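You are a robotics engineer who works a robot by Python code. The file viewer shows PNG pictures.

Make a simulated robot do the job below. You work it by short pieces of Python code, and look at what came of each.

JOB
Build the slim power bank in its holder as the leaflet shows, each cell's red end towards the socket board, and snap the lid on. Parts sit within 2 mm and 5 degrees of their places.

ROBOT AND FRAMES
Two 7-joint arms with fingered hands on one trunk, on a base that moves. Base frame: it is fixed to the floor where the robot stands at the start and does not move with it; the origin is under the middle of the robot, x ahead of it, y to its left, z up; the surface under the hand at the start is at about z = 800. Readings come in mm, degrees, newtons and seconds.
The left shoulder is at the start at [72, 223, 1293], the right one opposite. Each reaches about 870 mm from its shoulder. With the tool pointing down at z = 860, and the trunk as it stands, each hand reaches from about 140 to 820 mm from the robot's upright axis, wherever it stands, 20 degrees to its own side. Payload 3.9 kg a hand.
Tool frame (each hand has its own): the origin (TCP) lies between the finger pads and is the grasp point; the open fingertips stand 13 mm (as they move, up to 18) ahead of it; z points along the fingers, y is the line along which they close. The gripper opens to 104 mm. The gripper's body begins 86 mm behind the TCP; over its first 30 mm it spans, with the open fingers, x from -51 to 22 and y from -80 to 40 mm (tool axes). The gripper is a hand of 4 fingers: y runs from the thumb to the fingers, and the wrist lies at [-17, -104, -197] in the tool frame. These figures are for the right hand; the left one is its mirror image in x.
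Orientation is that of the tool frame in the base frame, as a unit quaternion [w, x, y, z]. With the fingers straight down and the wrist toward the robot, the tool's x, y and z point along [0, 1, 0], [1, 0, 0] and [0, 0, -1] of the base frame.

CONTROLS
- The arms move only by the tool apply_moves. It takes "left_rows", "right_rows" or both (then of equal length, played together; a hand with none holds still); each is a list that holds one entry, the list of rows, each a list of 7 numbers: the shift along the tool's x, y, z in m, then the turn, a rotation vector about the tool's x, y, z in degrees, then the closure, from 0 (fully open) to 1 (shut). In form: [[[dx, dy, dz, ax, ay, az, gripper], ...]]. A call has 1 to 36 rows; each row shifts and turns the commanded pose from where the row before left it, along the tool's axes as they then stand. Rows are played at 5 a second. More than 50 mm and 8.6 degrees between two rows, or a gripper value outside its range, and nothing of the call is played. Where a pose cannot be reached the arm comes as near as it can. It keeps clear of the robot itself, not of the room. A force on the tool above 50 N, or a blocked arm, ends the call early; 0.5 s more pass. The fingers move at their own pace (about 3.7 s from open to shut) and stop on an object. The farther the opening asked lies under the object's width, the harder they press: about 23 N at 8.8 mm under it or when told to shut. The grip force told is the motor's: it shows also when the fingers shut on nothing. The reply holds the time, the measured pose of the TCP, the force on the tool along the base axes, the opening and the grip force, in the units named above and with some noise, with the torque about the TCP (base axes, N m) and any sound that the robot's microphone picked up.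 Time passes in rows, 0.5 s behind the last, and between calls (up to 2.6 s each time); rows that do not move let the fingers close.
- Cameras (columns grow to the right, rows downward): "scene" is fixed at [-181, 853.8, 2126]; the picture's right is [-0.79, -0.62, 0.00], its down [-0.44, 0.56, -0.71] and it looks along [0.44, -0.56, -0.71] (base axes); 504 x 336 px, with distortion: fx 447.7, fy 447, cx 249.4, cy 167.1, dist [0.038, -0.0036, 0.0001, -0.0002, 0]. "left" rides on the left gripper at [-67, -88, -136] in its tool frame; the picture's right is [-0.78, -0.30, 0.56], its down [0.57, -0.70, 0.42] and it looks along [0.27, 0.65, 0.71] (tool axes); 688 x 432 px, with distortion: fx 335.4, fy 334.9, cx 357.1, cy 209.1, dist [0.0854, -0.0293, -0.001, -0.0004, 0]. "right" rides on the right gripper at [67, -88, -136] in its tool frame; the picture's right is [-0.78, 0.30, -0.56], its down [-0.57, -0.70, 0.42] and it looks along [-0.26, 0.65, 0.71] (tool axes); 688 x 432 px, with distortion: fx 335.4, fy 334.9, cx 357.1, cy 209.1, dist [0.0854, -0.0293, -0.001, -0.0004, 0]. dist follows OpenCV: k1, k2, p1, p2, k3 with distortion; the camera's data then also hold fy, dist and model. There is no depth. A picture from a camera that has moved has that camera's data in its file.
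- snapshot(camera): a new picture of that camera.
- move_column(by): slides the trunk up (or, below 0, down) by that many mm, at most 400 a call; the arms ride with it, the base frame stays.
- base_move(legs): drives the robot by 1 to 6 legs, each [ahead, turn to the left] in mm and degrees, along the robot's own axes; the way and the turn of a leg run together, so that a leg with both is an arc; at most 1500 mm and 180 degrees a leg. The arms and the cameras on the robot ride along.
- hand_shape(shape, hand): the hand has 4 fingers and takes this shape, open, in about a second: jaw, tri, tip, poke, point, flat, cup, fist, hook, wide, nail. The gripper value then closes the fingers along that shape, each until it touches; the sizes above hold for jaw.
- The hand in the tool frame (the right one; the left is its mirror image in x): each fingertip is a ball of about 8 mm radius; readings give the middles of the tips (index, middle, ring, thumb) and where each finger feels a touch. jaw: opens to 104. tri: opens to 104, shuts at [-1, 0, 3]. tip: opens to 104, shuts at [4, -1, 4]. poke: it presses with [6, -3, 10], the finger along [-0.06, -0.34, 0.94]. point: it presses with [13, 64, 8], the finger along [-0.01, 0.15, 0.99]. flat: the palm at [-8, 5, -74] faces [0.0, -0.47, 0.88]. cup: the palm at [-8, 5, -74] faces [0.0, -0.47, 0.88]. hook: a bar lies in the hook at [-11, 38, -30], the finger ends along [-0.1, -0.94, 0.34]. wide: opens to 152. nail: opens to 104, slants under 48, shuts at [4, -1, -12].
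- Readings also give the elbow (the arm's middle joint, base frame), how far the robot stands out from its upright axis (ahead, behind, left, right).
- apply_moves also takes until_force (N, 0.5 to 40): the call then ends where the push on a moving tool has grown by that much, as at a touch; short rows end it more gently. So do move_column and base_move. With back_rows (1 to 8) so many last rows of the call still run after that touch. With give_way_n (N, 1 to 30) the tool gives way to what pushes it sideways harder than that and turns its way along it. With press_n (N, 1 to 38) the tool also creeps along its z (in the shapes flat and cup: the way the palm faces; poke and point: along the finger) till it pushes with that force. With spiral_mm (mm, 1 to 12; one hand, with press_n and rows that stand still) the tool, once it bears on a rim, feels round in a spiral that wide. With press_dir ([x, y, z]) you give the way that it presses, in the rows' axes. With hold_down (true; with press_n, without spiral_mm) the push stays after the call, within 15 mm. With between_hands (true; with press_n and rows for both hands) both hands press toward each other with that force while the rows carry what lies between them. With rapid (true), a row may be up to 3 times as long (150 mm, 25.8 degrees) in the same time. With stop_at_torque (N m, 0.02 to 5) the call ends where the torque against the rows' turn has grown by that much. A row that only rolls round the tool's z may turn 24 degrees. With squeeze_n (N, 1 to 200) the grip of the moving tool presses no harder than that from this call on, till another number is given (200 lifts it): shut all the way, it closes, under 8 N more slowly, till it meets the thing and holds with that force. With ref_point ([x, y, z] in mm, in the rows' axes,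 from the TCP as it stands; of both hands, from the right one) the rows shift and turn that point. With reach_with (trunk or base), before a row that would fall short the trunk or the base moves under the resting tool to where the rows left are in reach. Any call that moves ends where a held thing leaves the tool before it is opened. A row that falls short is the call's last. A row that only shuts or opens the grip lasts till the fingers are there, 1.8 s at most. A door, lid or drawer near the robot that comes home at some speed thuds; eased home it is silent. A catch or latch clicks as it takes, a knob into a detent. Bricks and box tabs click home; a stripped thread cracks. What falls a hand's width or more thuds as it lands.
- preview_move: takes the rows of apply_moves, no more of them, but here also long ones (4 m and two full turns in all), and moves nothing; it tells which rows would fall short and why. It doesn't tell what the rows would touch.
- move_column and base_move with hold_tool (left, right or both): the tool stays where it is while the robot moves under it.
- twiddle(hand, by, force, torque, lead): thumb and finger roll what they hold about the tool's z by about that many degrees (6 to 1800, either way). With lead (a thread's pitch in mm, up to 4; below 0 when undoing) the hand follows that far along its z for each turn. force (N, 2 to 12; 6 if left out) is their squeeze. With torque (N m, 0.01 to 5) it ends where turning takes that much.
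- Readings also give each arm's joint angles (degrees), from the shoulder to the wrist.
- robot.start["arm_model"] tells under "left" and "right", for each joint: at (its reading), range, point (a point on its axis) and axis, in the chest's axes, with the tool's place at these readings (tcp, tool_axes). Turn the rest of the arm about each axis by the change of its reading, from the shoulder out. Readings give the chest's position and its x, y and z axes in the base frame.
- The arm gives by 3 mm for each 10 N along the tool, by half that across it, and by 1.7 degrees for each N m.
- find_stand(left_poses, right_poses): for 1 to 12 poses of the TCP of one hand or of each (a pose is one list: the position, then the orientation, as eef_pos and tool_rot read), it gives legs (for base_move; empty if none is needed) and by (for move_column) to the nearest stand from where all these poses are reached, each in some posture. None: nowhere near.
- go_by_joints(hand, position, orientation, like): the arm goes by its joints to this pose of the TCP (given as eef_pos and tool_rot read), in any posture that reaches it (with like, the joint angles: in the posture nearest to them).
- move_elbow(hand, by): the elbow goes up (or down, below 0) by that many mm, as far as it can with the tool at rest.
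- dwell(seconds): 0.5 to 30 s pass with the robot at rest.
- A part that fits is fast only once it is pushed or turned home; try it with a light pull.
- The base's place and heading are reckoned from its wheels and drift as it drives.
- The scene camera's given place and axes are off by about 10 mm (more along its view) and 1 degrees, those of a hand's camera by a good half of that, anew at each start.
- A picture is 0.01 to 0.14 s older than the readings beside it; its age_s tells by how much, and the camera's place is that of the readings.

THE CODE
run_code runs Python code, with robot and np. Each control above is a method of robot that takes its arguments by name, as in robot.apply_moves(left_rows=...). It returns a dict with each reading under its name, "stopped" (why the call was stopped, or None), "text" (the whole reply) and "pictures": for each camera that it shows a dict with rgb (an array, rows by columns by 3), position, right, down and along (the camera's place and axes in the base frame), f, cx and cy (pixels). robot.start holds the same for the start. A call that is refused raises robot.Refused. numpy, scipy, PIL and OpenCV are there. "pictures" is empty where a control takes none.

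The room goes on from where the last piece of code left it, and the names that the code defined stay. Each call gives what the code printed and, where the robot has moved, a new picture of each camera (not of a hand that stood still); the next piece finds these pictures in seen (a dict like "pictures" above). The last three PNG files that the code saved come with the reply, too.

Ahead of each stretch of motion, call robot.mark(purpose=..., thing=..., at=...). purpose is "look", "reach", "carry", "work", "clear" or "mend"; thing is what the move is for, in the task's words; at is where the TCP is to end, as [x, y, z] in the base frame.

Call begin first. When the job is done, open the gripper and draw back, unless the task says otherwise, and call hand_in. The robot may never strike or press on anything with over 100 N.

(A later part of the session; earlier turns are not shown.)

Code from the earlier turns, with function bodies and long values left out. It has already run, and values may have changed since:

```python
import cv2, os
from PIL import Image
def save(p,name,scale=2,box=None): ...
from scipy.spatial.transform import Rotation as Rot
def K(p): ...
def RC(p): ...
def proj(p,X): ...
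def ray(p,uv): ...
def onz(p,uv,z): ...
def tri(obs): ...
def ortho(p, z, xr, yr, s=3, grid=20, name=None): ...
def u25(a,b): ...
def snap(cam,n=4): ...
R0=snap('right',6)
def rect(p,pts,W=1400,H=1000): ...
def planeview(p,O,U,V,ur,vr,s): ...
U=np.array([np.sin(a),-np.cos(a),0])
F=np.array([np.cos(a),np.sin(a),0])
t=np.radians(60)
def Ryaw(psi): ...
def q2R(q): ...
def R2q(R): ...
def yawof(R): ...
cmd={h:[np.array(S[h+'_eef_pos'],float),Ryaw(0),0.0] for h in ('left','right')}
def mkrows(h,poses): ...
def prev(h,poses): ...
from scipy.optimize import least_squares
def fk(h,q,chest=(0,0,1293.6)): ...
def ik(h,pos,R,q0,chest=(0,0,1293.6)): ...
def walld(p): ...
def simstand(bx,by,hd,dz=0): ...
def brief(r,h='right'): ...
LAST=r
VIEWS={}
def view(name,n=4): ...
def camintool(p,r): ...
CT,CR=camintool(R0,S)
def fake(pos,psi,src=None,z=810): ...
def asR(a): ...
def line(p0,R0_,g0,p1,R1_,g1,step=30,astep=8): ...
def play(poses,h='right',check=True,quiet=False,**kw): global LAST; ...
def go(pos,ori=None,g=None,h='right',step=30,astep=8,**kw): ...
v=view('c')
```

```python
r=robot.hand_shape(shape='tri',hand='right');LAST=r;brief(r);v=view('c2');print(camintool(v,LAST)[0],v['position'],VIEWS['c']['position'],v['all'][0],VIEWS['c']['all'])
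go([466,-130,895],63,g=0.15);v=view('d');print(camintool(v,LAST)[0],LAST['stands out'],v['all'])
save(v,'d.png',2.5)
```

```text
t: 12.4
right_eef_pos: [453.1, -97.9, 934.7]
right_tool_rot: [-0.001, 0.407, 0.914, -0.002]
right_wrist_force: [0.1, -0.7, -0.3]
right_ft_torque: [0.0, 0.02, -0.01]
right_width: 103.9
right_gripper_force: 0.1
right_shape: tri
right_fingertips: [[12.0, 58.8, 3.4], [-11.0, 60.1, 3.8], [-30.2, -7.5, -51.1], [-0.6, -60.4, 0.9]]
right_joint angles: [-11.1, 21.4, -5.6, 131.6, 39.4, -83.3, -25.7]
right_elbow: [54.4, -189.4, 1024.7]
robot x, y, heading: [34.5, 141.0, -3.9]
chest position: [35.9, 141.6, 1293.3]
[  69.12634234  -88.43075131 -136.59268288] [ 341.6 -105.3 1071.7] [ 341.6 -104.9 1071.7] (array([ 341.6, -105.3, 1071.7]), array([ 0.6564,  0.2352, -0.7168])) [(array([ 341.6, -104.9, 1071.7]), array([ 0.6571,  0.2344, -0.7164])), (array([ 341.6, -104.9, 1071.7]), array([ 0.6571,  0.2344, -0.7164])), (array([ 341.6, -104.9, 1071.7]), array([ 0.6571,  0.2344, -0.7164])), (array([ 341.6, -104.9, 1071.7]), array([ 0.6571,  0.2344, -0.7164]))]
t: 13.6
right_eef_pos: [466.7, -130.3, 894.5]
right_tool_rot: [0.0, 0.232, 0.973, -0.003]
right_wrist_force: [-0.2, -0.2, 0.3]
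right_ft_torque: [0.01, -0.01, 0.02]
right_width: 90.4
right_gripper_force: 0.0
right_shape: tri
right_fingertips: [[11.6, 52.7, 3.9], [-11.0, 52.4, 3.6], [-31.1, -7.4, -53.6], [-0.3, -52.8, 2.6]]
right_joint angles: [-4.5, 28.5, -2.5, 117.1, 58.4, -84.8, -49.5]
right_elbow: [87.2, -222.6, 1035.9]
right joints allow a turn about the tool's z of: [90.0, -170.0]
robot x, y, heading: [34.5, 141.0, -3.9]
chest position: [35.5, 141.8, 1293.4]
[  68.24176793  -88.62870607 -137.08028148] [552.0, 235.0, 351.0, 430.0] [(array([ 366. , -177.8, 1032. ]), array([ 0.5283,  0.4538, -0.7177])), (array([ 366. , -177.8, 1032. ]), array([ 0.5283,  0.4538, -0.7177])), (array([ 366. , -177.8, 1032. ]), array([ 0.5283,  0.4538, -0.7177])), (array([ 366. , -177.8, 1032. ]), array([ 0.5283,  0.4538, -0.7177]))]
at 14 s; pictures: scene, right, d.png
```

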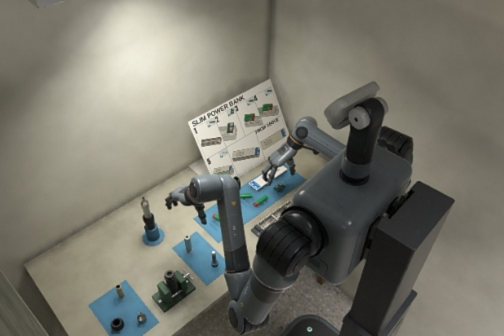

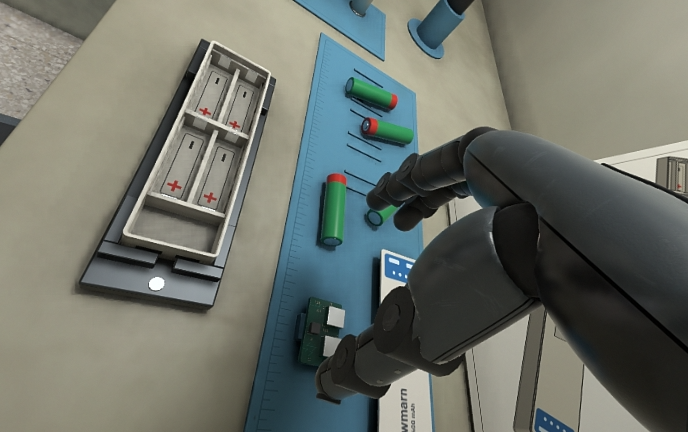

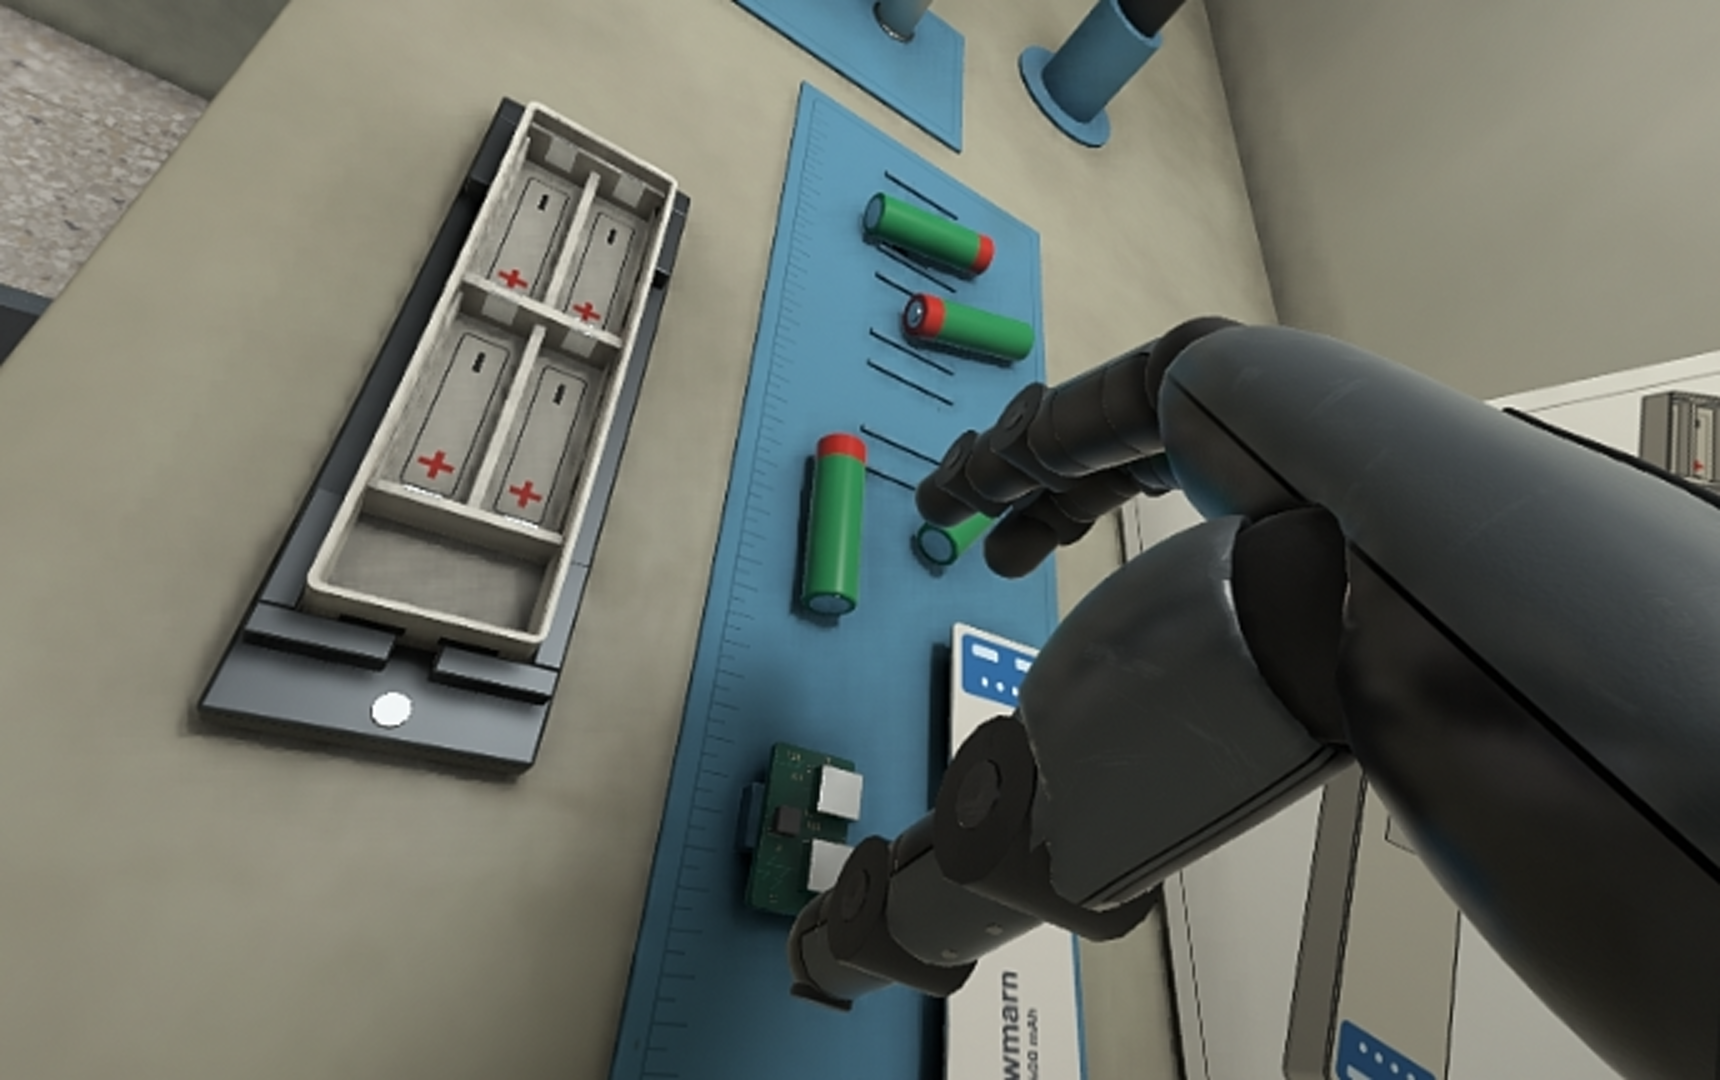

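```python
HE=np.zeros(6)   # rot (rad, cam axes), shift (mm, cam axes)
DV={}
def cor(p,he=None,dv=None):
    he=HE if he is None else he
    R=RC(p);pos=p['position']+R.T@he[3:];R2=Rot.from_rotvec(he[:3]).as_matrix()@R
    if dv is not None:
        pos=pos+dv[3:];R2=Rot.from_rotvec(dv[:3]).as_matrix()@R2
    q=dict(p);q['position']=pos;q['right'],q['down'],q['along']=R2;return q
def V(n): return cor(VIEWS[n],HE,DV.get(n))
VIEWS['s']=R0
OBS={}
def add(n,**k):
    for a,b in k.items(): OBS.setdefault(a,{})[n]=np.array(b,float)
add('s',p1=u25(203,706),p2=u25(141,750),p3=u25(353,816),p4=u25(300,866),s2=u25(457,937),m2=u25(272,170),m3=u25(114,164),lf=u25(566,345))
add('b',p1=u25(372,744),p2=u25(293,784),p3=u25(485,928),p4=u25(412,982),s1=u25(218,581),m1=u25(261,241),m2=u25(598,205),m3=u25(462,169),lf=u25(819,421))
add('c',p1=u25(457,507),p2=u25(371,506),p3=u25(478,731),p4=u25(384,745),s2=u25(445,997),m1=u25(565,107),m2=u25(850,192),m3=u25(747,124))
add('d',p1=u25(586,312),p2=u25(512,279),p3=u25(525,494),p4=u25(436,464),s2=u25(391,709),m1=u25(804,82),m2=u25(1039,233),m3=u25(961,150))
add('a',p1=(172,361),p2=(153,384),p3=(229,399),p4=(214,421),s1=(97,333),m1=(43,203),m2=(157,132),m3=(102,139),lf=(271,186))
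FREE={'s'}
PTS={}
def BA(sp=0.3,sr=0.05,verbose=True):
    global HE
    names=[k for k in OBS if len(OBS[k])>=2];vs=sorted({n for k in names for n in OBS[k]})
    for k in names:
        if k not in PTS: PTS[k]=tri([(V(n),uv) for n,uv in OBS[k].items()])[0]
    x0=np.r_[HE,np.concatenate([DV.get(n,np.zeros(6)) for n in vs]),np.concatenate([PTS[k] for k in names])]
    idx={n:[i for i,k in enumerate(names) if n in OBS[k]] for n in vs}
    uv={n:np.array([OBS[names[i]][n] for i in idx[n]]) for n in vs}
    o=6+6*len(vs)
    def f(x):
        X=x[o:].reshape(-1,3);res=[]
        for j,n in enumerate(vs):
            e=((proj(cor(VIEWS[n],x[:6],x[6+6*j:12+6*j]),X[idx[n]])-uv[n])/0.25).ravel()
            res.append(e/(1+(e/2)**2)**.25)
        for j,n in enumerate(vs):
            k=20 if n in FREE else 1
            d=x[6+6*j:12+6*j];res.append(np.r_[d[:3]/np.radians(sr*k),d[3:5]/(sp*k),d[5]/sp])
        res.append(np.r_[x[:3]/np.radians(.7),x[3:6]/6])
        res.append(extra(x[:6],dict(zip(names,X))))
        return np.concatenate(res)
    s=least_squares(f,x0,x_scale='jac');x=s.x;HE=x[:6].copy()
    for j,n in enumerate(vs): DV[n]=x[6+6*j:12+6*j].copy()
    for i,k in enumerate(names): PTS[k]=x[o+3*i:o+3*i+3].copy()
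    sd=np.sqrt(np.diag(np.linalg.pinv(s.jac.T@s.jac)))
    if verbose:
        print('HE',np.degrees(HE[:3]).round(2),HE[3:].round(2),'sd',np.degrees(sd[:3]).round(2),sd[3:6].round(2),'tool',(CR.T@HE[3:]).round(2))
        for n in vs:
            e=proj(V(n),np.array([PTS[names[i]] for i in idx[n]]))-uv[n]
            print(n,len(e),'rms',np.sqrt((e**2).mean()).round(2),np.degrees(DV[n][:3]).round(2),DV[n][3:].round(2))
def extra(he,X): return np.zeros(0)
BA()
for k in PTS: print(k,PTS[k].round(1))
print(tri([(V('d'),u25(776,743)),(V('c'),u25(779,851)),(V('b'),u25(767,886)),(V('s'),u25(598,735))]))
print(tri([(V('d'),u25(855,761)),(V('c'),u25(849,835)),(V('b'),u25(815,847)),(V('s'),u25(635,695))]))
save(VIEWS['d'],'d.png',10,(280,280,370,415))
```

```text
HE [ 0.19  1.24 -0.3 ] [-4.43  2.28 -5.12] sd [0.4  0.31 0.49] [3.68 3.37 4.42] tool [ 3.49 -6.24 -0.22]
a 9 rms 0.5 [-0.01  0.05  0.04] [-0.08  0.1  -0.19]
b 9 rms 0.27 [-0.04 -0.    0.  ] [0.15 0.06 0.12]
c 8 rms 0.25 [ 0.07 -0.06 -0.05] [ 0.05 -0.32  0.01]
d 8 rms 0.11 [-0.01  0.02  0.  ] [-0.11  0.16 -0.05]
s 8 rms 0.25 [-0.54 -0.01  0.7 ] [-1.99  1.96  0.11]
p1 [404.6  13.  804.5]
p2 [382.5  16.8 804.3]
p3 [393.8 -57.  803.5]
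p4 [371.5 -53.4 803.9]
s2 [ 372.7 -119.2  800.8]
m2 [647.4 180.7 791.1]
m3 [594.8 214.8 793.3]
lf [666.1  19.2 793.9]
s1 [405.5  85.9 800.3]
m1 [496.9 203.6 792.8]
(array([ 471.50474065, -122.76327273,  799.93363034]), [array([-1. ,  0.1]), array([ 0.5, -0.5]), array([ 0.1, -0.1]), array([0.1, 0. ])])
(array([ 496.64928399, -127.63296991,  802.87977447]), [array([-1.2,  0. ]), array([ 0.3, -0.7]), array([ 0.7, -0.8]), array([0.1, 0.5])])
at 14 s; pictures: d.png
```

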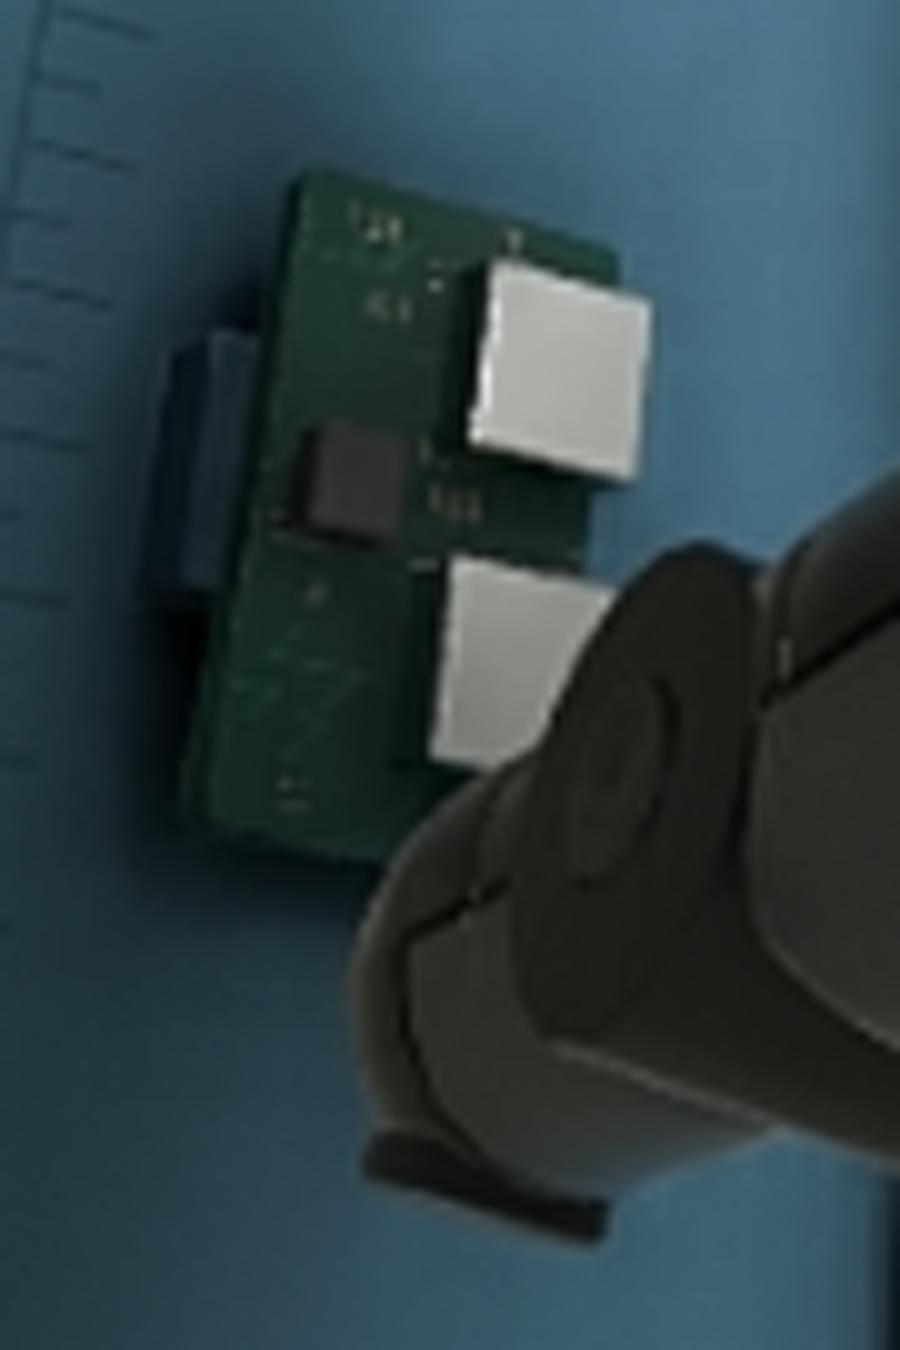

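```python
HANDPOLY=np.array([[362,198],[405,152],[470,122],[600,155],[688,185],[688,432],[630,432],[540,310],[465,380],[395,410],[335,432],[305,420],[308,380],[332,338],[368,335],[376,290],[405,275],[420,240],[392,232]])
def handmask(p):
    m=np.zeros((432,688),np.uint8);cv2.fillPoly(m,[HANDPOLY],1)
    if 'r' in p:
        T,R=tcpof(p);q=cor(p)
        for t,b in zip(np.array(p['r']['right_fingertips'])[[0,1,3]],[(430,165),(460,190),(400,325)]):
            uv=proj(q,T+R@t);rad=int(335*13/np.linalg.norm(T+R@t-q['position']))
            cv2.line(m,tuple(int(a) for a in uv),b,1,2*rad+10)
    return m
CT=np.array([68.4,-88.1,-136.8])
CR=np.mean([camintool(VIEWS[n],VIEWS[n]['r'])[1] for n in ('a','b','c','c2','d')],0);u_,s_,vt_=np.linalg.svd(CR);CR=u_@vt_
def tcpof(p):
    R=RC(p).T@CR;return p['position']-R@CT,R
LM={}
def patch(n,X,U_,V_,half,s,pad=0):
    p=V(n);a=np.arange(-int(half*s)-pad,int(half*s)+pad+1)/s
    G=X+a[None,:,None]*U_+a[:,None,None]*V_;uv=proj(p,G).astype(np.float32)
    if 'mask' not in VIEWS[n]: VIEWS[n]['mask']=handmask(VIEWS[n])
    core=uv[pad:len(a)-pad,pad:len(a)-pad]
    if core.min()<1 or core[...,0].max()>686 or core[...,1].max()>430: return None
    if cv2.remap(VIEWS[n]['mask'],core[...,0].copy(),core[...,1].copy(),cv2.INTER_NEAREST).any(): return None
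    im=cv2.remap(p['rgb'].astype(np.float32),uv[...,0],uv[...,1],cv2.INTER_CUBIC,borderMode=cv2.BORDER_REPLICATE)
    return cv2.GaussianBlur(im,(0,0),s*0.7)
def match(k,vs,pad=8,th=.9):
    L=LM[k];s=3;ref=L['ref'];nn=np.cross(L['U'],L['V'])
    p=V(ref);d=ray(p,OBS[k][ref]);X=p['position']+d*((PTS[k]-p['position'])@nn)/(d@nn)
    t=patch(ref,X,L['U'],L['V'],L['half'],s,6)
    if t is None: return
    t=t[6:-6,6:-6]
    for n in vs:
        if n==ref: continue
        OBS[k].pop(n,None)
        im=patch(n,X,L['U'],L['V'],L['half'],s,pad)
        if im is None: continue
        c=cv2.matchTemplate(im,t,cv2.TM_CCOEFF_NORMED);i,j=np.unravel_index(c.argmax(),c.shape)
        if c[i,j]<th or min(i,j)==0 or max(i,j)==2*pad: continue
        g=np.array([c[i,j+1]-c[i,j-1],c[i+1,j]-c[i-1,j]])/2
        hxy=(c[i+1,j+1]+c[i-1,j-1]-c[i+1,j-1]-c[i-1,j+1])/4
        H=np.array([[c[i,j+1]+c[i,j-1]-2*c[i,j],hxy],[hxy,c[i+1,j]+c[i-1,j]-2*c[i,j]]])
        dd=-np.linalg.solve(H,g)
        if np.abs(dd).max()>1.2: continue
        OBS[k][n]=proj(V(n),X+(j+dd[0]-pad)/s*L['U']+(i+dd[1]-pad)/s*L['V'])
EX,EY,EZ=np.eye(3)
def newlm(k,ref,X,half,U_=EX,V_=EY):
    LM[k]=dict(ref=ref,half=half,U=U_,V=V_);PTS[k]=np.array(X,float);OBS[k]={ref:proj(V(ref),X)}
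for k in ('p1','p2','p3','p4'): newlm(k,'c',PTS[k],5)
newlm('s1','b',PTS['s1'],5.5);newlm('s2','c',PTS['s2'],5.5)
for k in ('m1','m2','m3'): newlm(k,'b',PTS[k],9)
for k,uv in dict(n1=(448,408),n2=(364,401),n3=(466,610),n4=(377,615)).items(): newlm(k,'c',onz(V('c'),u25(*uv),804),5.5)
newlm('m4','s',onz(V('s'),u25(898,729),792),8);newlm('m5','s',onz(V('s'),u25(773,959),792),8)
X=tri([(V('c'),u25(950,690)),(V('b'),u25(856,686)),(V('s'),u25(645,566))])[0];print(X)
newlm('lid1','c',X,10)
newlm('lid2','s',onz(V('s'),u25(778,683),X[2]),9)
# leaflet
Ul=U;Vl=F*np.cos(t)+EZ*np.sin(t);Nl=np.cross(Ul,Vl);Ol=PTS['lf'].copy()
OBS.pop('lf');PTS.pop('lf')
for ref in ('s','b','c'):
    g=cv2.cvtColor(VIEWS[ref]['rgb'],cv2.COLOR_RGB2GRAY);cs=cv2.goodFeaturesToTrack(g,200,0.03,14,mask=1-handmask(VIEWS[ref]),blockSize=7)[:,0]
    for c in cs:
        p=V(ref);d=ray(p,c);X=p['position']+d*((Ol-p['position'])@Nl)/(d@Nl);a_,b_=(X-Ol)@Ul,(X-Ol)@Vl
        if 8<a_<415 and 8<b_<298 and all(np.linalg.norm(X-PTS[k])>18 for k in LM if k[0]=='L'): newlm('L%d'%len(LM),ref,X,9,Ul,Vl)
def extra(he,X):
    r=[]
    for grp,sd in ((('m1','m2','m3','m4','m5'),.6),(('p1','p2','p3','p4','n1','n2','n3','n4'),.15),(('s1','s2'),.2)):
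        z=np.array([X[k][2] for k in grp if k in X])
        if len(z): r.append((z-z.mean())/sd)
    return np.concatenate(r)
ALLV=['s','a','b','c','c2','d']
for it in range(2):
    for k in LM: match(k,ALLV,pad=14 if it==0 else 8)
    BA()
for k in PTS:
    if k[0]!='L': print(k,PTS[k].round(1),list(OBS[k]))
def overlay(n,name,box,sc,lines=(),tips=True,pts=()):
    p=V(n) if isinstance(n,str) else n
    im=cv2.resize(np.ascontiguousarray(p['rgb'][box[1]:box[3],box[0]:box[2]]),None,fx=sc,fy=sc,interpolation=cv2.INTER_CUBIC)
    im=(255*(im/255.)**.75).astype(np.uint8)
    tr=lambda X:np.round(((proj(p,X)-box[:2]+.5)*sc-.5)*16).astype(np.int32)
    if tips:
        T,R=tcpof(VIEWS[n])
        for t_ in p['r']['right_fingertips']:
            c=T+R@np.array(t_);d=c-p['position'];d/=np.linalg.norm(d);a=np.cross(d,EZ);a/=np.linalg.norm(a);b=np.cross(d,a)
            th=np.linspace(0,2*np.pi,40)[:,None];cv2.polylines(im,[tr(c+8*(a*np.cos(th)+b*np.sin(th)))],True,(255,255,0),1,cv2.LINE_AA,4)
    cols=[(255,0,0),(0,255,255),(255,0,255),(0,255,0),(255,128,0)]
    for i,L in enumerate(lines):
        L=np.array(L,float);D=np.concatenate([np.linspace(L[j],L[j+1],12) for j in range(len(L)-1)])
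        cv2.polylines(im,[tr(D)],False,cols[i%5],1,cv2.LINE_AA,4)
    for X in pts: cv2.circle(im,tuple(int(a) for a in tr(np.array(X))),48,(255,0,0),1,cv2.LINE_AA,4)
    if name: Image.fromarray(im).save(name)
    return im
Image.fromarray(np.hstack([overlay('c2',None,(295,150,455,432),4.5),overlay('d',None,(295,150,455,432),4.5)])).save('t.png')
```

```text
[560.87883602 -94.19734423 806.43238059]
HE [0.21 0.59 0.21] [-4.81  2.12 -5.56] sd [0.33 0.26 0.43] [3.54 3.09 4.34] tool [ 3.98 -6.52 -0.39]
a 38 rms 0.05 [0.   0.03 0.04] [-0.05  0.23 -0.07]
b 29 rms 0.06 [-0.07  0.04 -0.01] [ 0.34  0.14 -0.22]
c 19 rms 0.05 [ 0.05 -0.07 -0.03] [-0.02 -0.56  0.28]
c2 18 rms 0.05 [ 0.03 -0.06 -0.02] [-0.2  -0.41  0.37]
d 13 rms 0.09 [-0.01  0.07  0.02] [-0.06  0.6  -0.4 ]
s 39 rms 0.05 [-0.47  0.24  0.5 ] [0.06 2.38 0.05]
HE [0.2  0.58 0.22] [-4.84  2.18 -5.61] sd [0.33 0.26 0.43] [3.54 3.09 4.34] tool [ 3.98 -6.61 -0.39]
a 38 rms 0.05 [0.   0.03 0.04] [-0.06  0.23 -0.06]
b 28 rms 0.06 [-0.07  0.04 -0.01] [ 0.34  0.13 -0.22]
c 19 rms 0.05 [ 0.05 -0.07 -0.03] [-0.02 -0.56  0.28]
c2 18 rms 0.05 [ 0.03 -0.06 -0.02] [-0.2  -0.41  0.37]
d 13 rms 0.09 [-0.01  0.07  0.02] [-0.06  0.6  -0.4 ]
s 38 rms 0.05 [-0.47  0.24  0.5 ] [0.05 2.39 0.04]
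p1 [406.2   9.7 807.9] ['c', 's', 'a', 'b', 'c2']
p2 [384.3  13.2 808. ] ['c', 's', 'a', 'b', 'c2', 'd']
p3 [395.6 -59.7 807.9] ['c', 's', 'a', 'b', 'c2', 'd']
p4 [373.5 -56.1 807.9] ['c', 's', 'a', 'b', 'c2', 'd']
s2 [ 374.7 -121.   806.9] ['c', 's', 'c2', 'd']
m2 [642.5 173.6 798.5] ['b', 's', 'a', 'c', 'c2', 'd']
m3 [592.8 208.2 797.8] ['b', 's', 'a', 'c', 'c2', 'd']
s1 [405.9  79.9 806.9] ['b', 'a']
m1 [495.6 195.8 798.3] ['b', 'a', 'c', 'c2', 'd']
n1 [411.9  44.9 807.9] ['c', 's', 'a', 'b', 'c2', 'd']
n2 [389.8  48.4 807.9] ['c', 's', 'a', 'b', 'c2', 'd']
n3 [400.7 -23.7 807.9] ['c', 's', 'a', 'b', 'c2', 'd']
n4 [379.1 -20.2 807.9] ['c', 's', 'a', 'b', 'c2', 'd']
m4 [ 572.  -280.3  792. ] ['s']
m5 [ 424.2 -258.2  792. ] ['s']
lid1 [561.7 -96.  811.8] ['c', 's', 'a', 'b']
lid2 [ 545.2 -192.2  806.4] ['s']
at 14 s; pictures: t.png
```

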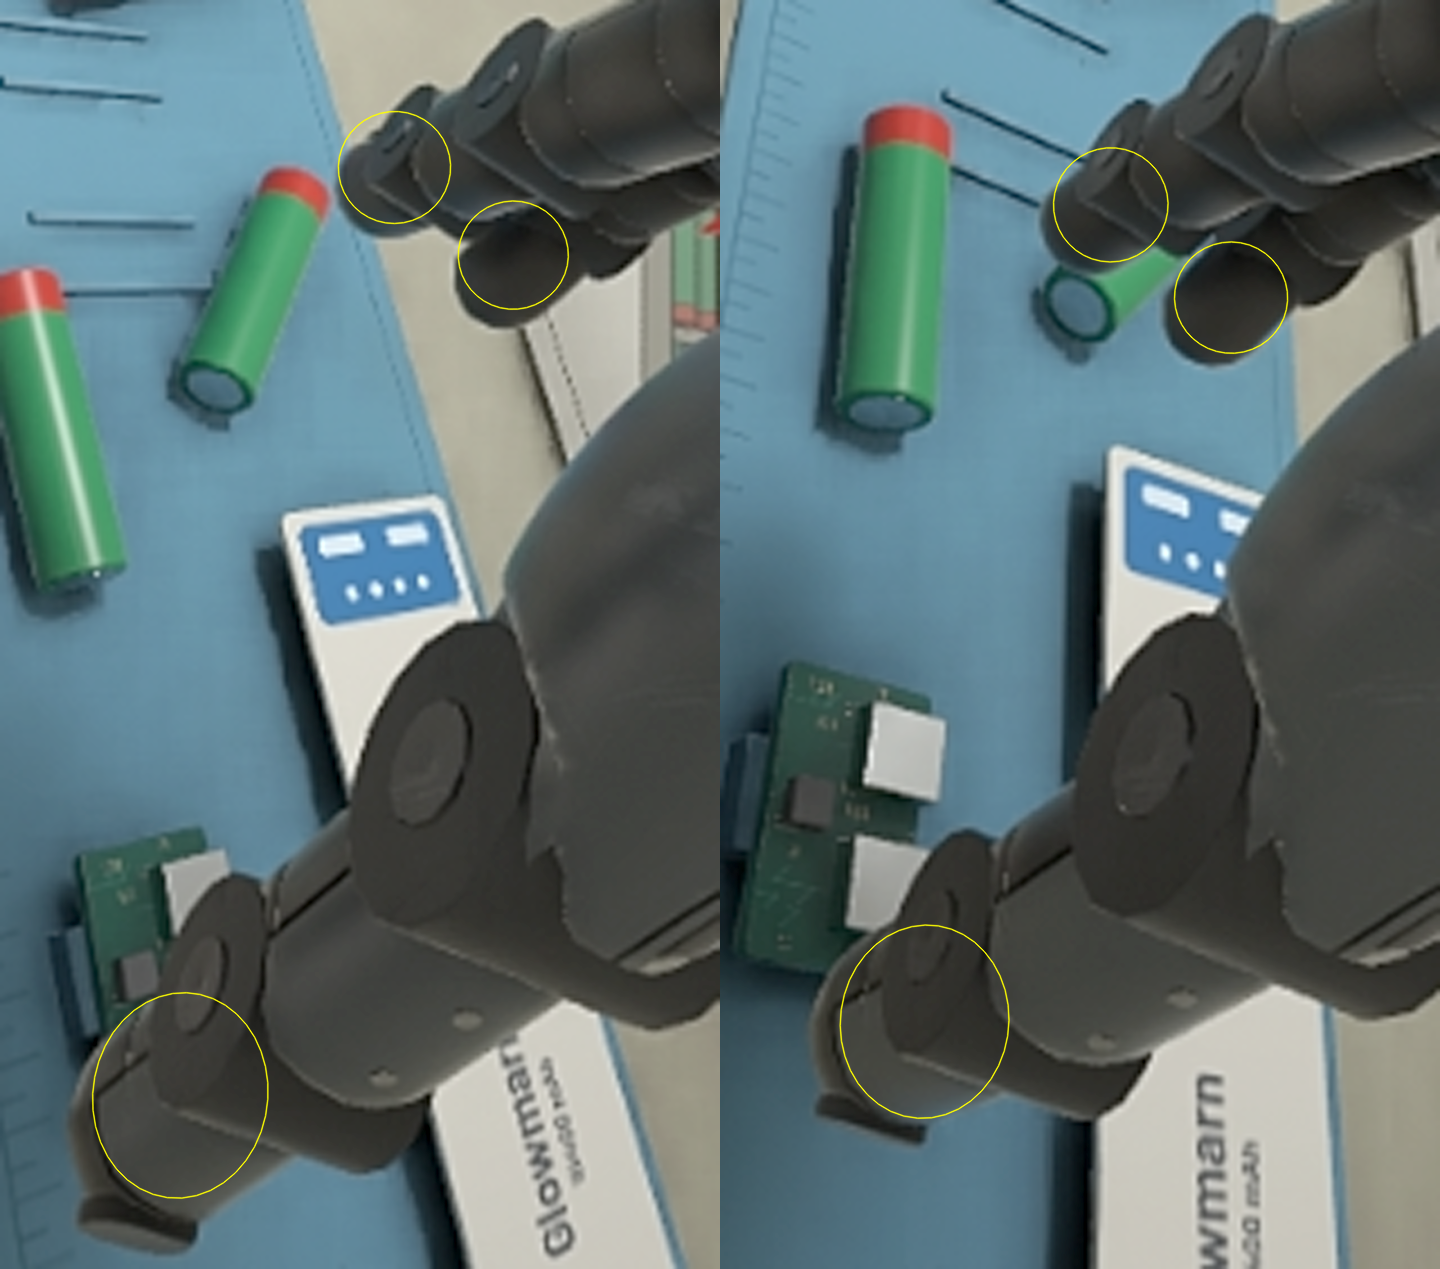

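```python
def u10(a,b,box,sc): return np.array([(a+.5)/sc-.5+box[0],(b+.5)/sc-.5+box[1]])
bx=(280,280)
print(tri([(V('d'),u10(500,260,bx,10)),(V('c2'),u10(160,863,(295,150),4.5))]))
print(tri([(V('d'),u10(653,300,bx,10)),(V('c2'),u10(223,850,(295,150),4.5))]))
print(tri([(V('d'),u10(305,168,bx,10)),(V('c2'),u10(79,852,(295,150),4.5))]))
print(tri([(V('d'),u10(622,248,bx,10)),(V('c2'),u10(203,827,(295,150),4.5))]))
def orthos(ns,z,xr,yr,s,grid,name,cols=2):
    ims=[(255*(ortho(V(n),z,xr,yr,s,grid)/255.)**.8).astype(np.uint8) for n in ns]
    while len(ims)%cols: ims.append(ims[0]*0)
    Image.fromarray(np.vstack([np.hstack(ims[i:i+cols]) for i in range(0,len(ims),cols)])).save(name)
orthos(['s','b','c','d'],807,(452,508),(-180,-115),11,10,'o1.png')
orthos(['s','b','c','d'],829,(345,440),(-125,85),4.2,10,'o2.png')
```

```text
(array([ 483.55400786, -131.34359066,  813.64229731]), [array([-0.6,  0.1]), array([ 0.5, -0.2])])
(array([ 495.49971378, -134.08285336,  815.63277582]), [array([-0.3,  0. ]), array([ 0.2, -0.1])])
(array([ 471.6381401 , -123.96278269,  807.43858988]), [array([ 0.1, -0. ]), array([-0.1,  0. ])])
(array([ 496.13561061, -129.2970925 ,  810.68161399]), [array([-0.3,  0. ]), array([ 0.2, -0.1])])
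at 14 s; pictures: o1.png, o2.png
```

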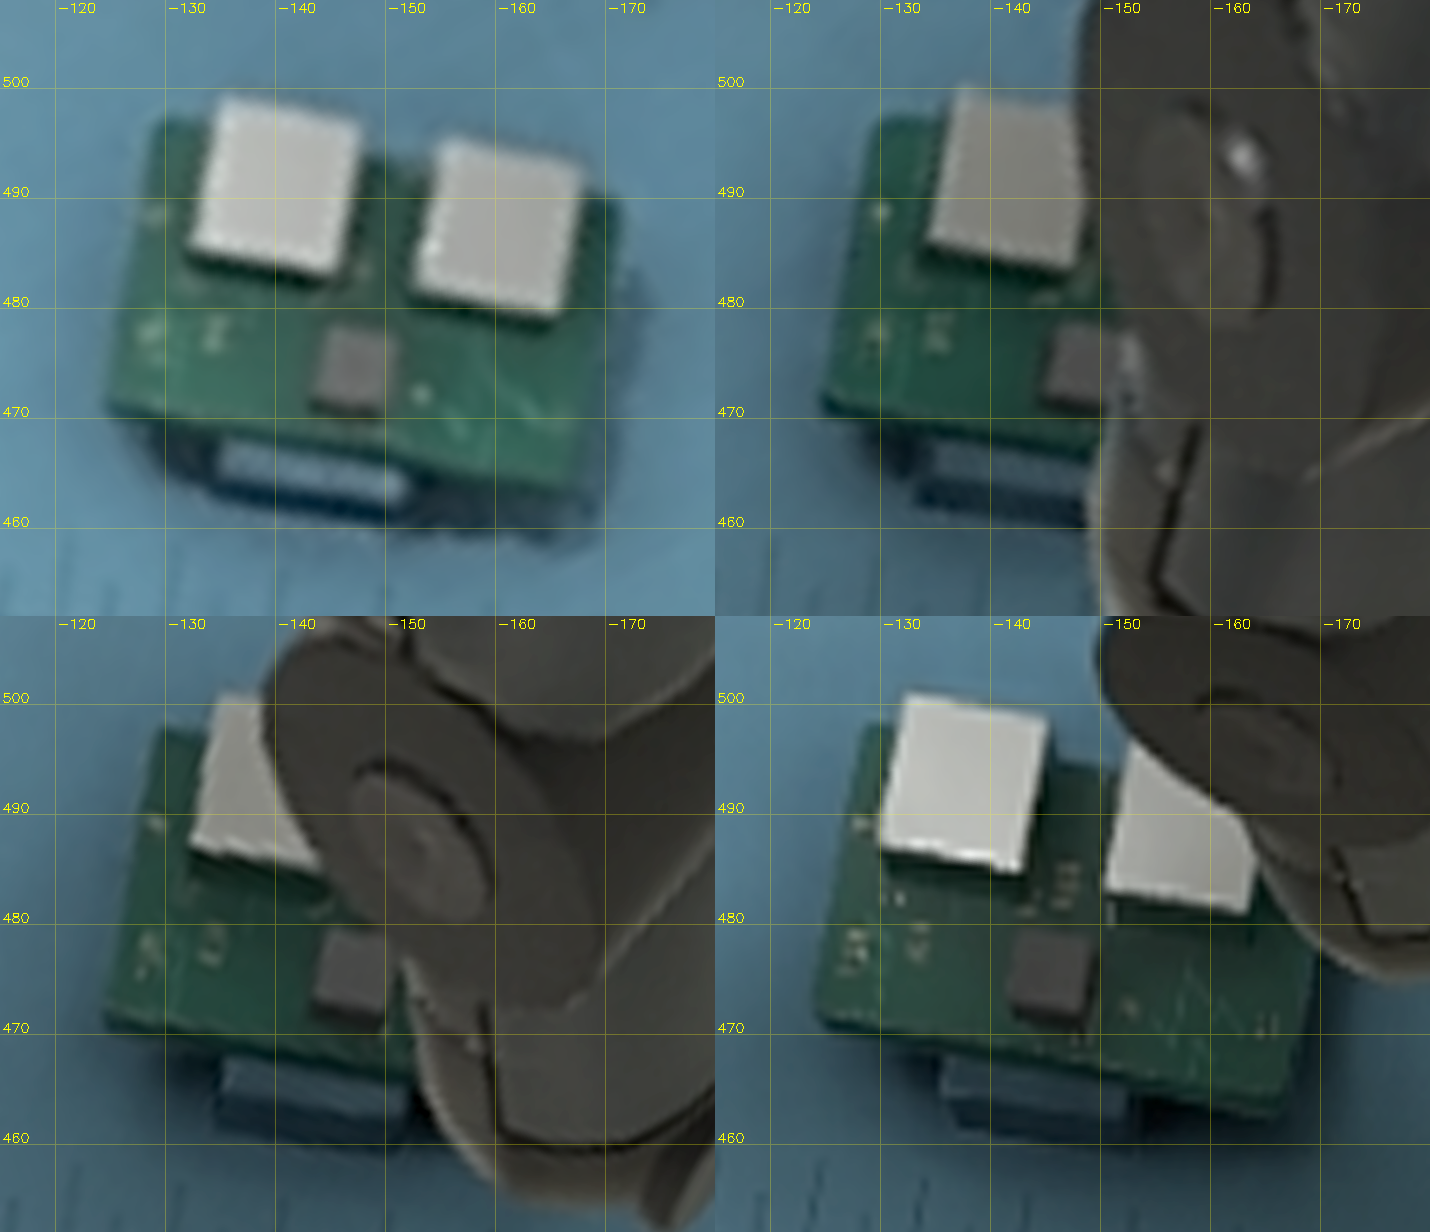

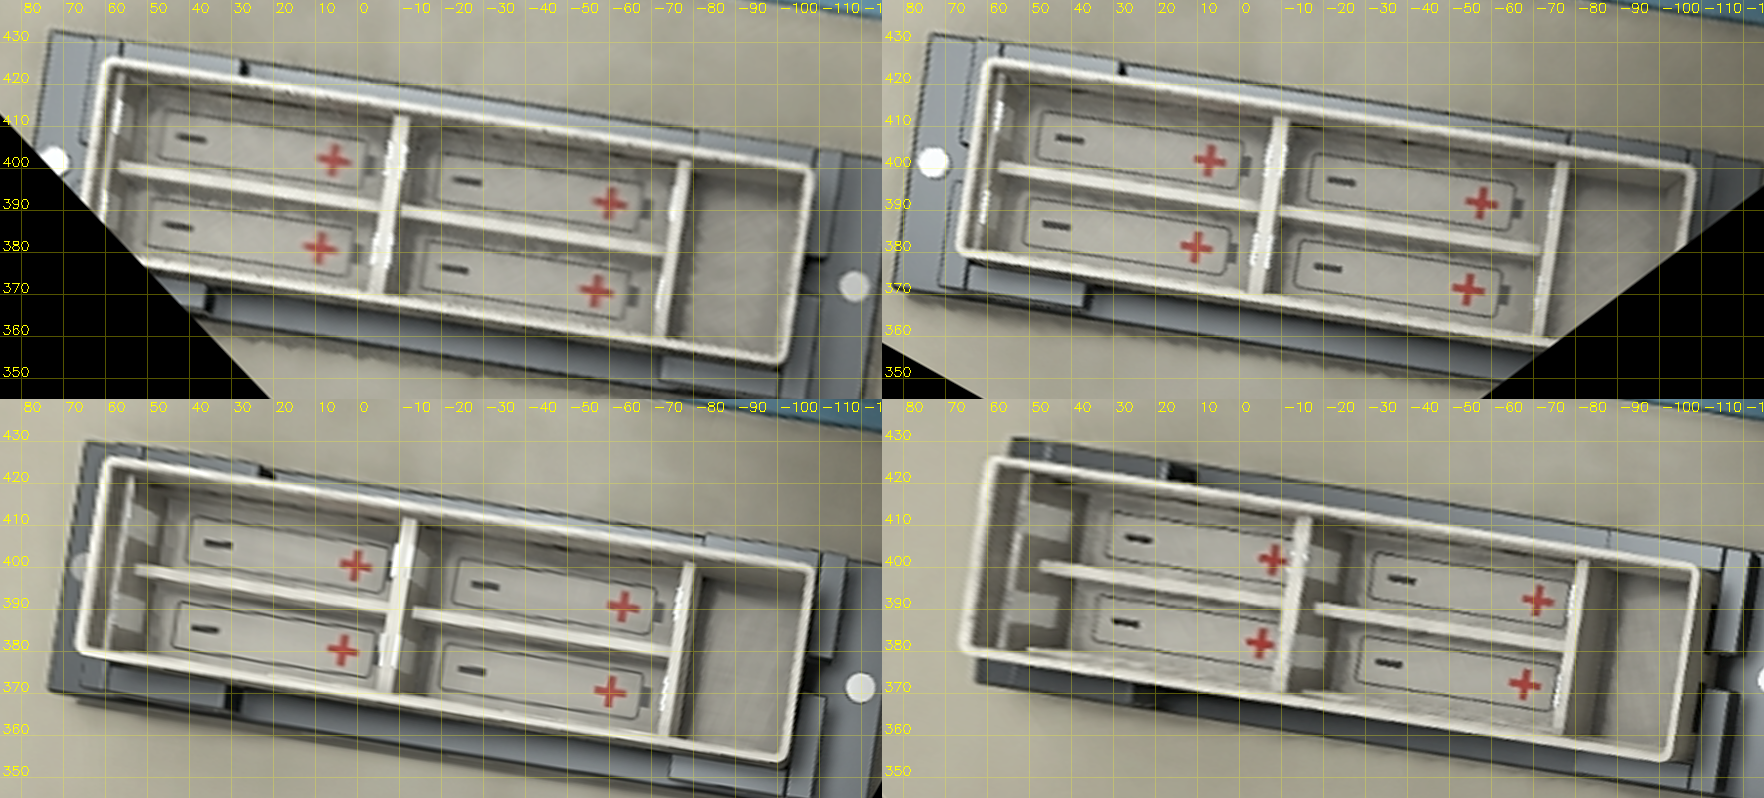

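```python
robot.mark(purpose='reach',thing='socket board',at=[488,-149,850])
r=robot.hand_shape(shape='tip',hand='right');LAST=r;print(r['right_fingertips'])
go([488,-149,850],80.5,g=0.56,step=20,astep=6);v=view('e');print(camintool(v,LAST)[0],tcpof(v)[0])
save(v,'d.png',2.5)
```

```text
[[12.7, 57.8, 3.2], [-10.3, -2.7, -44.0], [-31.1, -7.4, -53.6], [0.5, -60.0, 1.6]]
t: 15.8
right_eef_pos: [488.2, -148.1, 848.4]
right_tool_rot: [0.0, 0.082, 0.997, 0.002]
right_wrist_force: [0.0, 0.4, -0.1]
right_ft_torque: [-0.01, -0.01, -0.01]
right_width: 54.8
right_gripper_force: 0.0
right_shape: tip
right_fingertips: [[10.1, 32.8, 3.6], [-11.7, -2.6, -46.1], [-31.1, -7.4, -53.6], [0.1, -33.7, 3.3]]
right_joint angles: [4.9, 31.5, -6.2, 99.6, 67.7, -87.3, -70.4]
right_elbow: [136.5, -237.8, 1046.5]
right joints allow a turn about the tool's z of: [100.0, -150.0]
robot x, y, heading: [34.5, 141.0, -3.9]
chest position: [36.3, 141.5, 1293.4]
[  67.55490623  -87.57266445 -136.12792912] [ 489.67666476 -147.78809301  848.02454332]
at 16 s; pictures: scene, right, d.png
```

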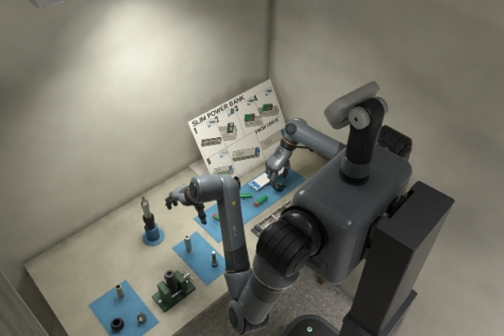

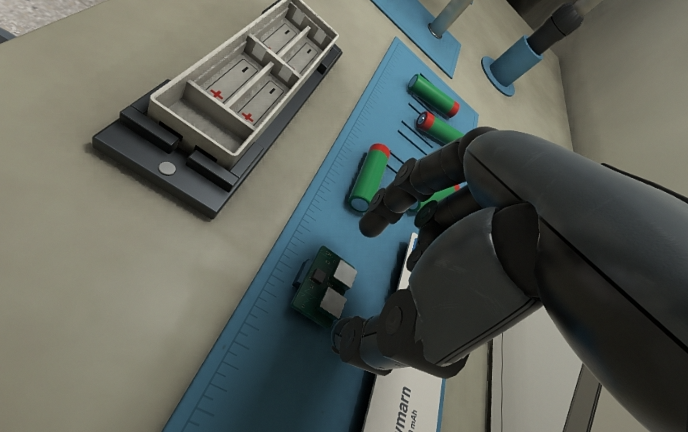

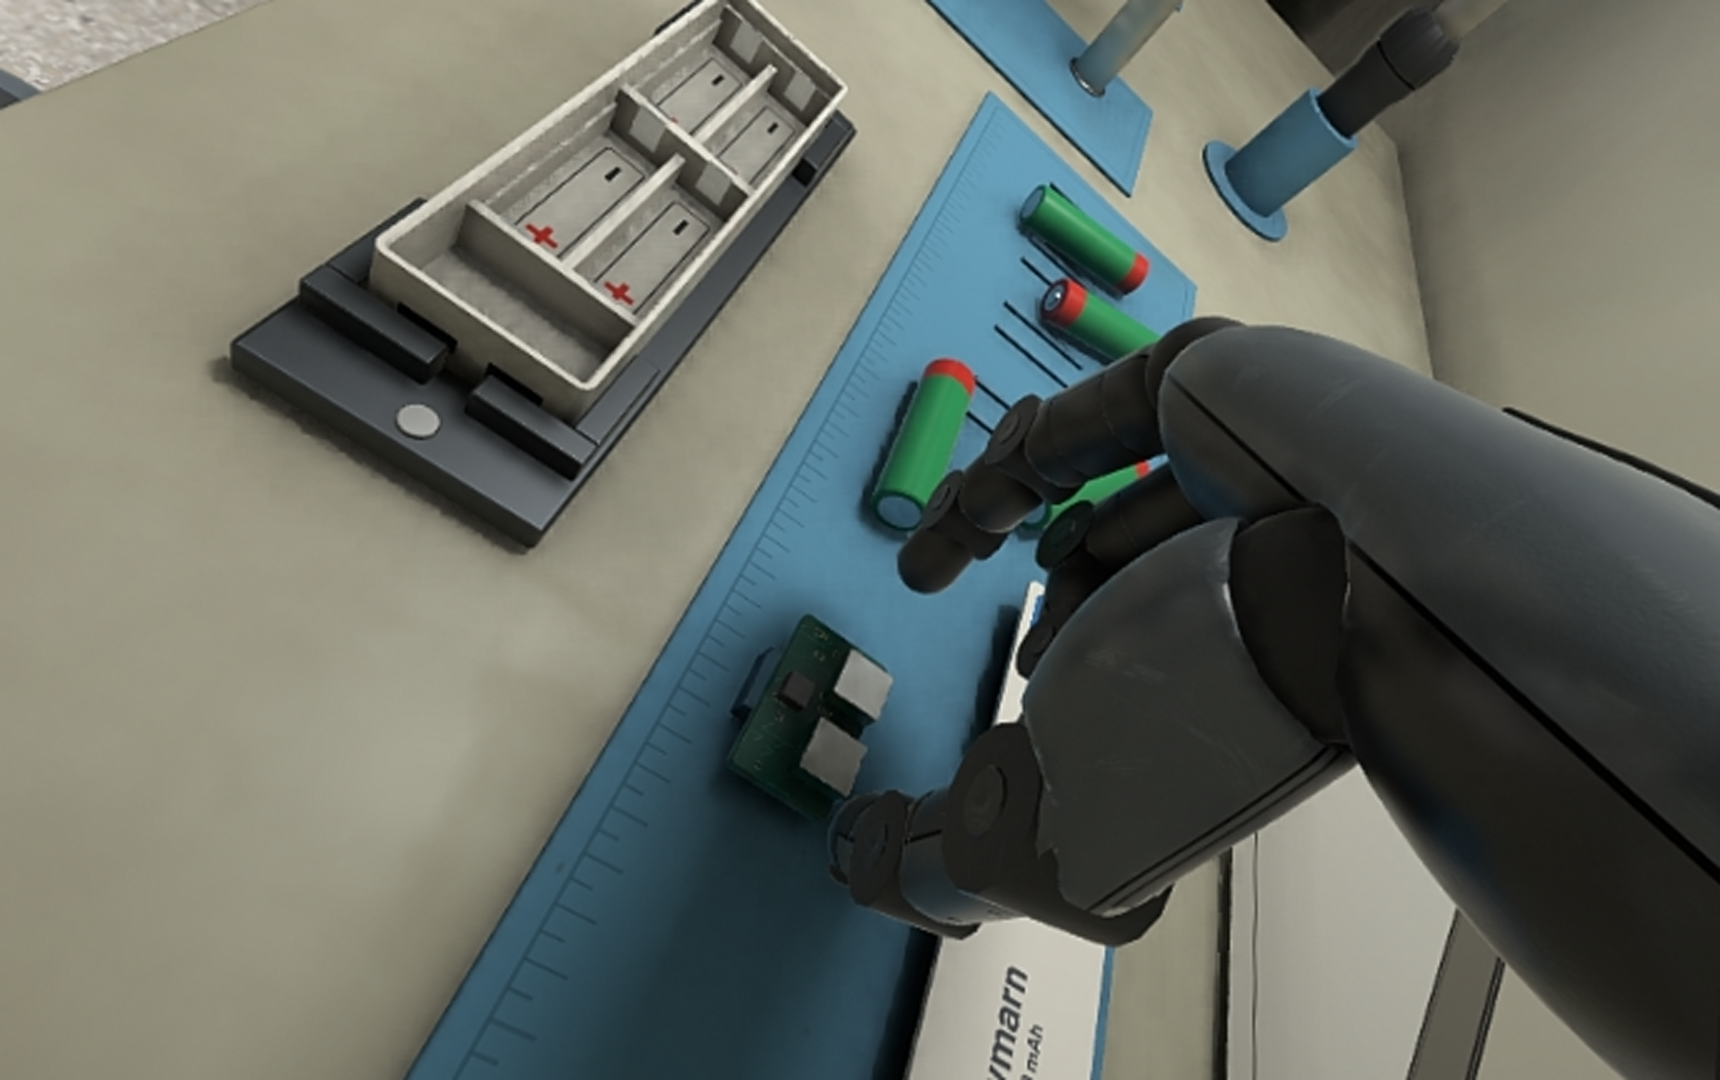

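```python
ALLV.append('e')
PTS['m4']=onz(V('s'),OBS['m4']['s'],798.3);PTS['m5']=onz(V('s'),OBS['m5']['s'],798.3);PTS['lid2']=onz(V('s'),OBS['lid2']['s'],811.8)
newlm('lid3','e',onz(V('e'),u25(1005,1000),811.8),7)
newlm('s2b','e',PTS['s2'],5)
newlm('sock','e',onz(V('e'),u25(862,684),814),8)
newlm('h1','e',onz(V('e'),u25(232,344),806),4);newlm('h2','e',onz(V('e'),u25(542,530),806),4)
for k in LM: match(k,['d','e'],pad=18,th=.8)
BA(verbose=False)
for k in LM: match(k,ALLV,pad=10,th=.88)
BA()
for k in PTS:
    if k[0]!='L': print(k,PTS[k].round(1),list(OBS[k]))
for n in ALLV[1:]:
    p=VIEWS[n];T,R=tcpof(p);Rr=q2R(p['r']['right_tool_rot'])
    print(n,'cam-cmd',(T-p['cmd'][0]).round(1),Rot.from_matrix(R@p['cmd'][1].T).as_rotvec(degrees=True).round(2),'read-cmd',(p['r']['right_eef_pos']-p['cmd'][0]).round(1),Rot.from_matrix(Rr@p['cmd'][1].T).as_rotvec(degrees=True).round(2))
overlay('e','t.png',(280,190,420,380),7)
overlay('e','t2.png',(80,0,350,225),6);
```

```text
HE [0.09 0.7  0.36] [-4.    1.63 -5.8 ] sd [0.32 0.25 0.42] [3.51 3.04 4.27] tool [ 3.7  -6.09 -1.22]
a 39 rms 0.05 [0.02 0.05 0.03] [-0.18  0.35 -0.06]
b 28 rms 0.06 [-0.06  0.04 -0.01] [ 0.29  0.18 -0.23]
c 20 rms 0.05 [ 0.05 -0.09 -0.03] [ 0.1  -0.63  0.27]
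c2 19 rms 0.05 [ 0.04 -0.07 -0.02] [-0.08 -0.48  0.37]
d 16 rms 0.59 [-0.01  0.02  0.03] [ 0.32  0.59 -0.58]
e 11 rms 0.34 [-0.04  0.06  0.01] [-0.45 -0.02  0.15]
s 41 rms 0.06 [-0.44  0.25  0.5 ] [0.42 2.56 0.08]
p1 [406.4  10.  808.8] ['c', 's', 'a', 'b', 'c2']
p2 [384.5  13.5 808.8] ['c', 's', 'a', 'b', 'c2', 'd']
p3 [396.  -59.4 808.8] ['c', 's', 'a', 'b', 'c2', 'd']
p4 [374.  -55.9 808.8] ['c', 's', 'a', 'b', 'c2', 'd']
s2 [ 375.4 -120.8  807.7] ['c', 's', 'c2', 'd', 'e']
m2 [641.8 174.6 799.5] ['b', 's', 'a', 'c', 'c2', 'd', 'e']
m3 [592.2 209.2 798.6] ['b', 's', 'a', 'c', 'c2', 'd', 'e']
s1 [405.8  80.3 807.7] ['b', 'a']
m1 [495.1 196.5 799.2] ['b', 'a', 'c', 'c2', 'd', 'e']
n1 [411.9  45.2 808.8] ['c', 's', 'a', 'b', 'c2', 'd', 'e']
n2 [389.9  48.6 808.8] ['c', 's', 'a', 'b', 'c2', 'd', 'e']
n3 [401.  -23.4 808.7] ['c', 's', 'a', 'b', 'c2', 'd', 'e']
n4 [379.5 -20.  808.7] ['c', 's', 'a', 'b', 'c2', 'd', 'e']
m4 [ 572.1 -281.3  798.3] ['s']
m5 [ 425.6 -259.3  798.3] ['s']
lid1 [562.2 -95.1 812.7] ['c', 's', 'a', 'b']
lid2 [ 545.5 -193.8  811.8] ['s']
lid3 [ 543.6 -194.6  811.8] ['e']
s2b [ 373.9 -120.5  807.6] ['e', 's', 'c', 'c2', 'd']
sock [ 487.8 -138.8  816.6] ['e', 's', 'a', 'd']
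h1 [ 339.2 -118.4  798.2] ['e', 's', 'd']
h2 [ 407.1 -130.6  804.2] ['e']
a cam-cmd [ 0.8  0.4 -0.2] [ 0.03 -0.12  0.05] read-cmd [0. 0. 0.] [-0.08 -0.08  0.01]
b cam-cmd [-0.5  1.1 -1.5] [-0.22  0.17 -0.04] read-cmd [-0.8  1.1 -1.8] [-0.19  0.13 -0.02]
c cam-cmd [ 0.6  2.6 -0.3] [-0.21  0.1  -0.05] read-cmd [ 1.3  2.3 -0.2] [-0.21  0.09 -0.16]
c2 cam-cmd [ 0.5  2.3 -0.4] [-0.21  0.14  0.01] read-cmd [ 1.1  2.1 -0.3] [-0.16  0.2  -0.01]
d cam-cmd [ 0.8 -1.1 -0.2] [-0.34  0.06  0.04] read-cmd [ 0.7 -0.3 -0.5] [-0.33  0.08  0.18]
e cam-cmd [ 1.7  1.2 -2. ] [ 0.29 -0.17 -0.05] read-cmd [ 0.2  0.9 -1.6] [ 0.23 -0.02  0.1 ]
at 16 s; pictures: t.png, t2.png
```

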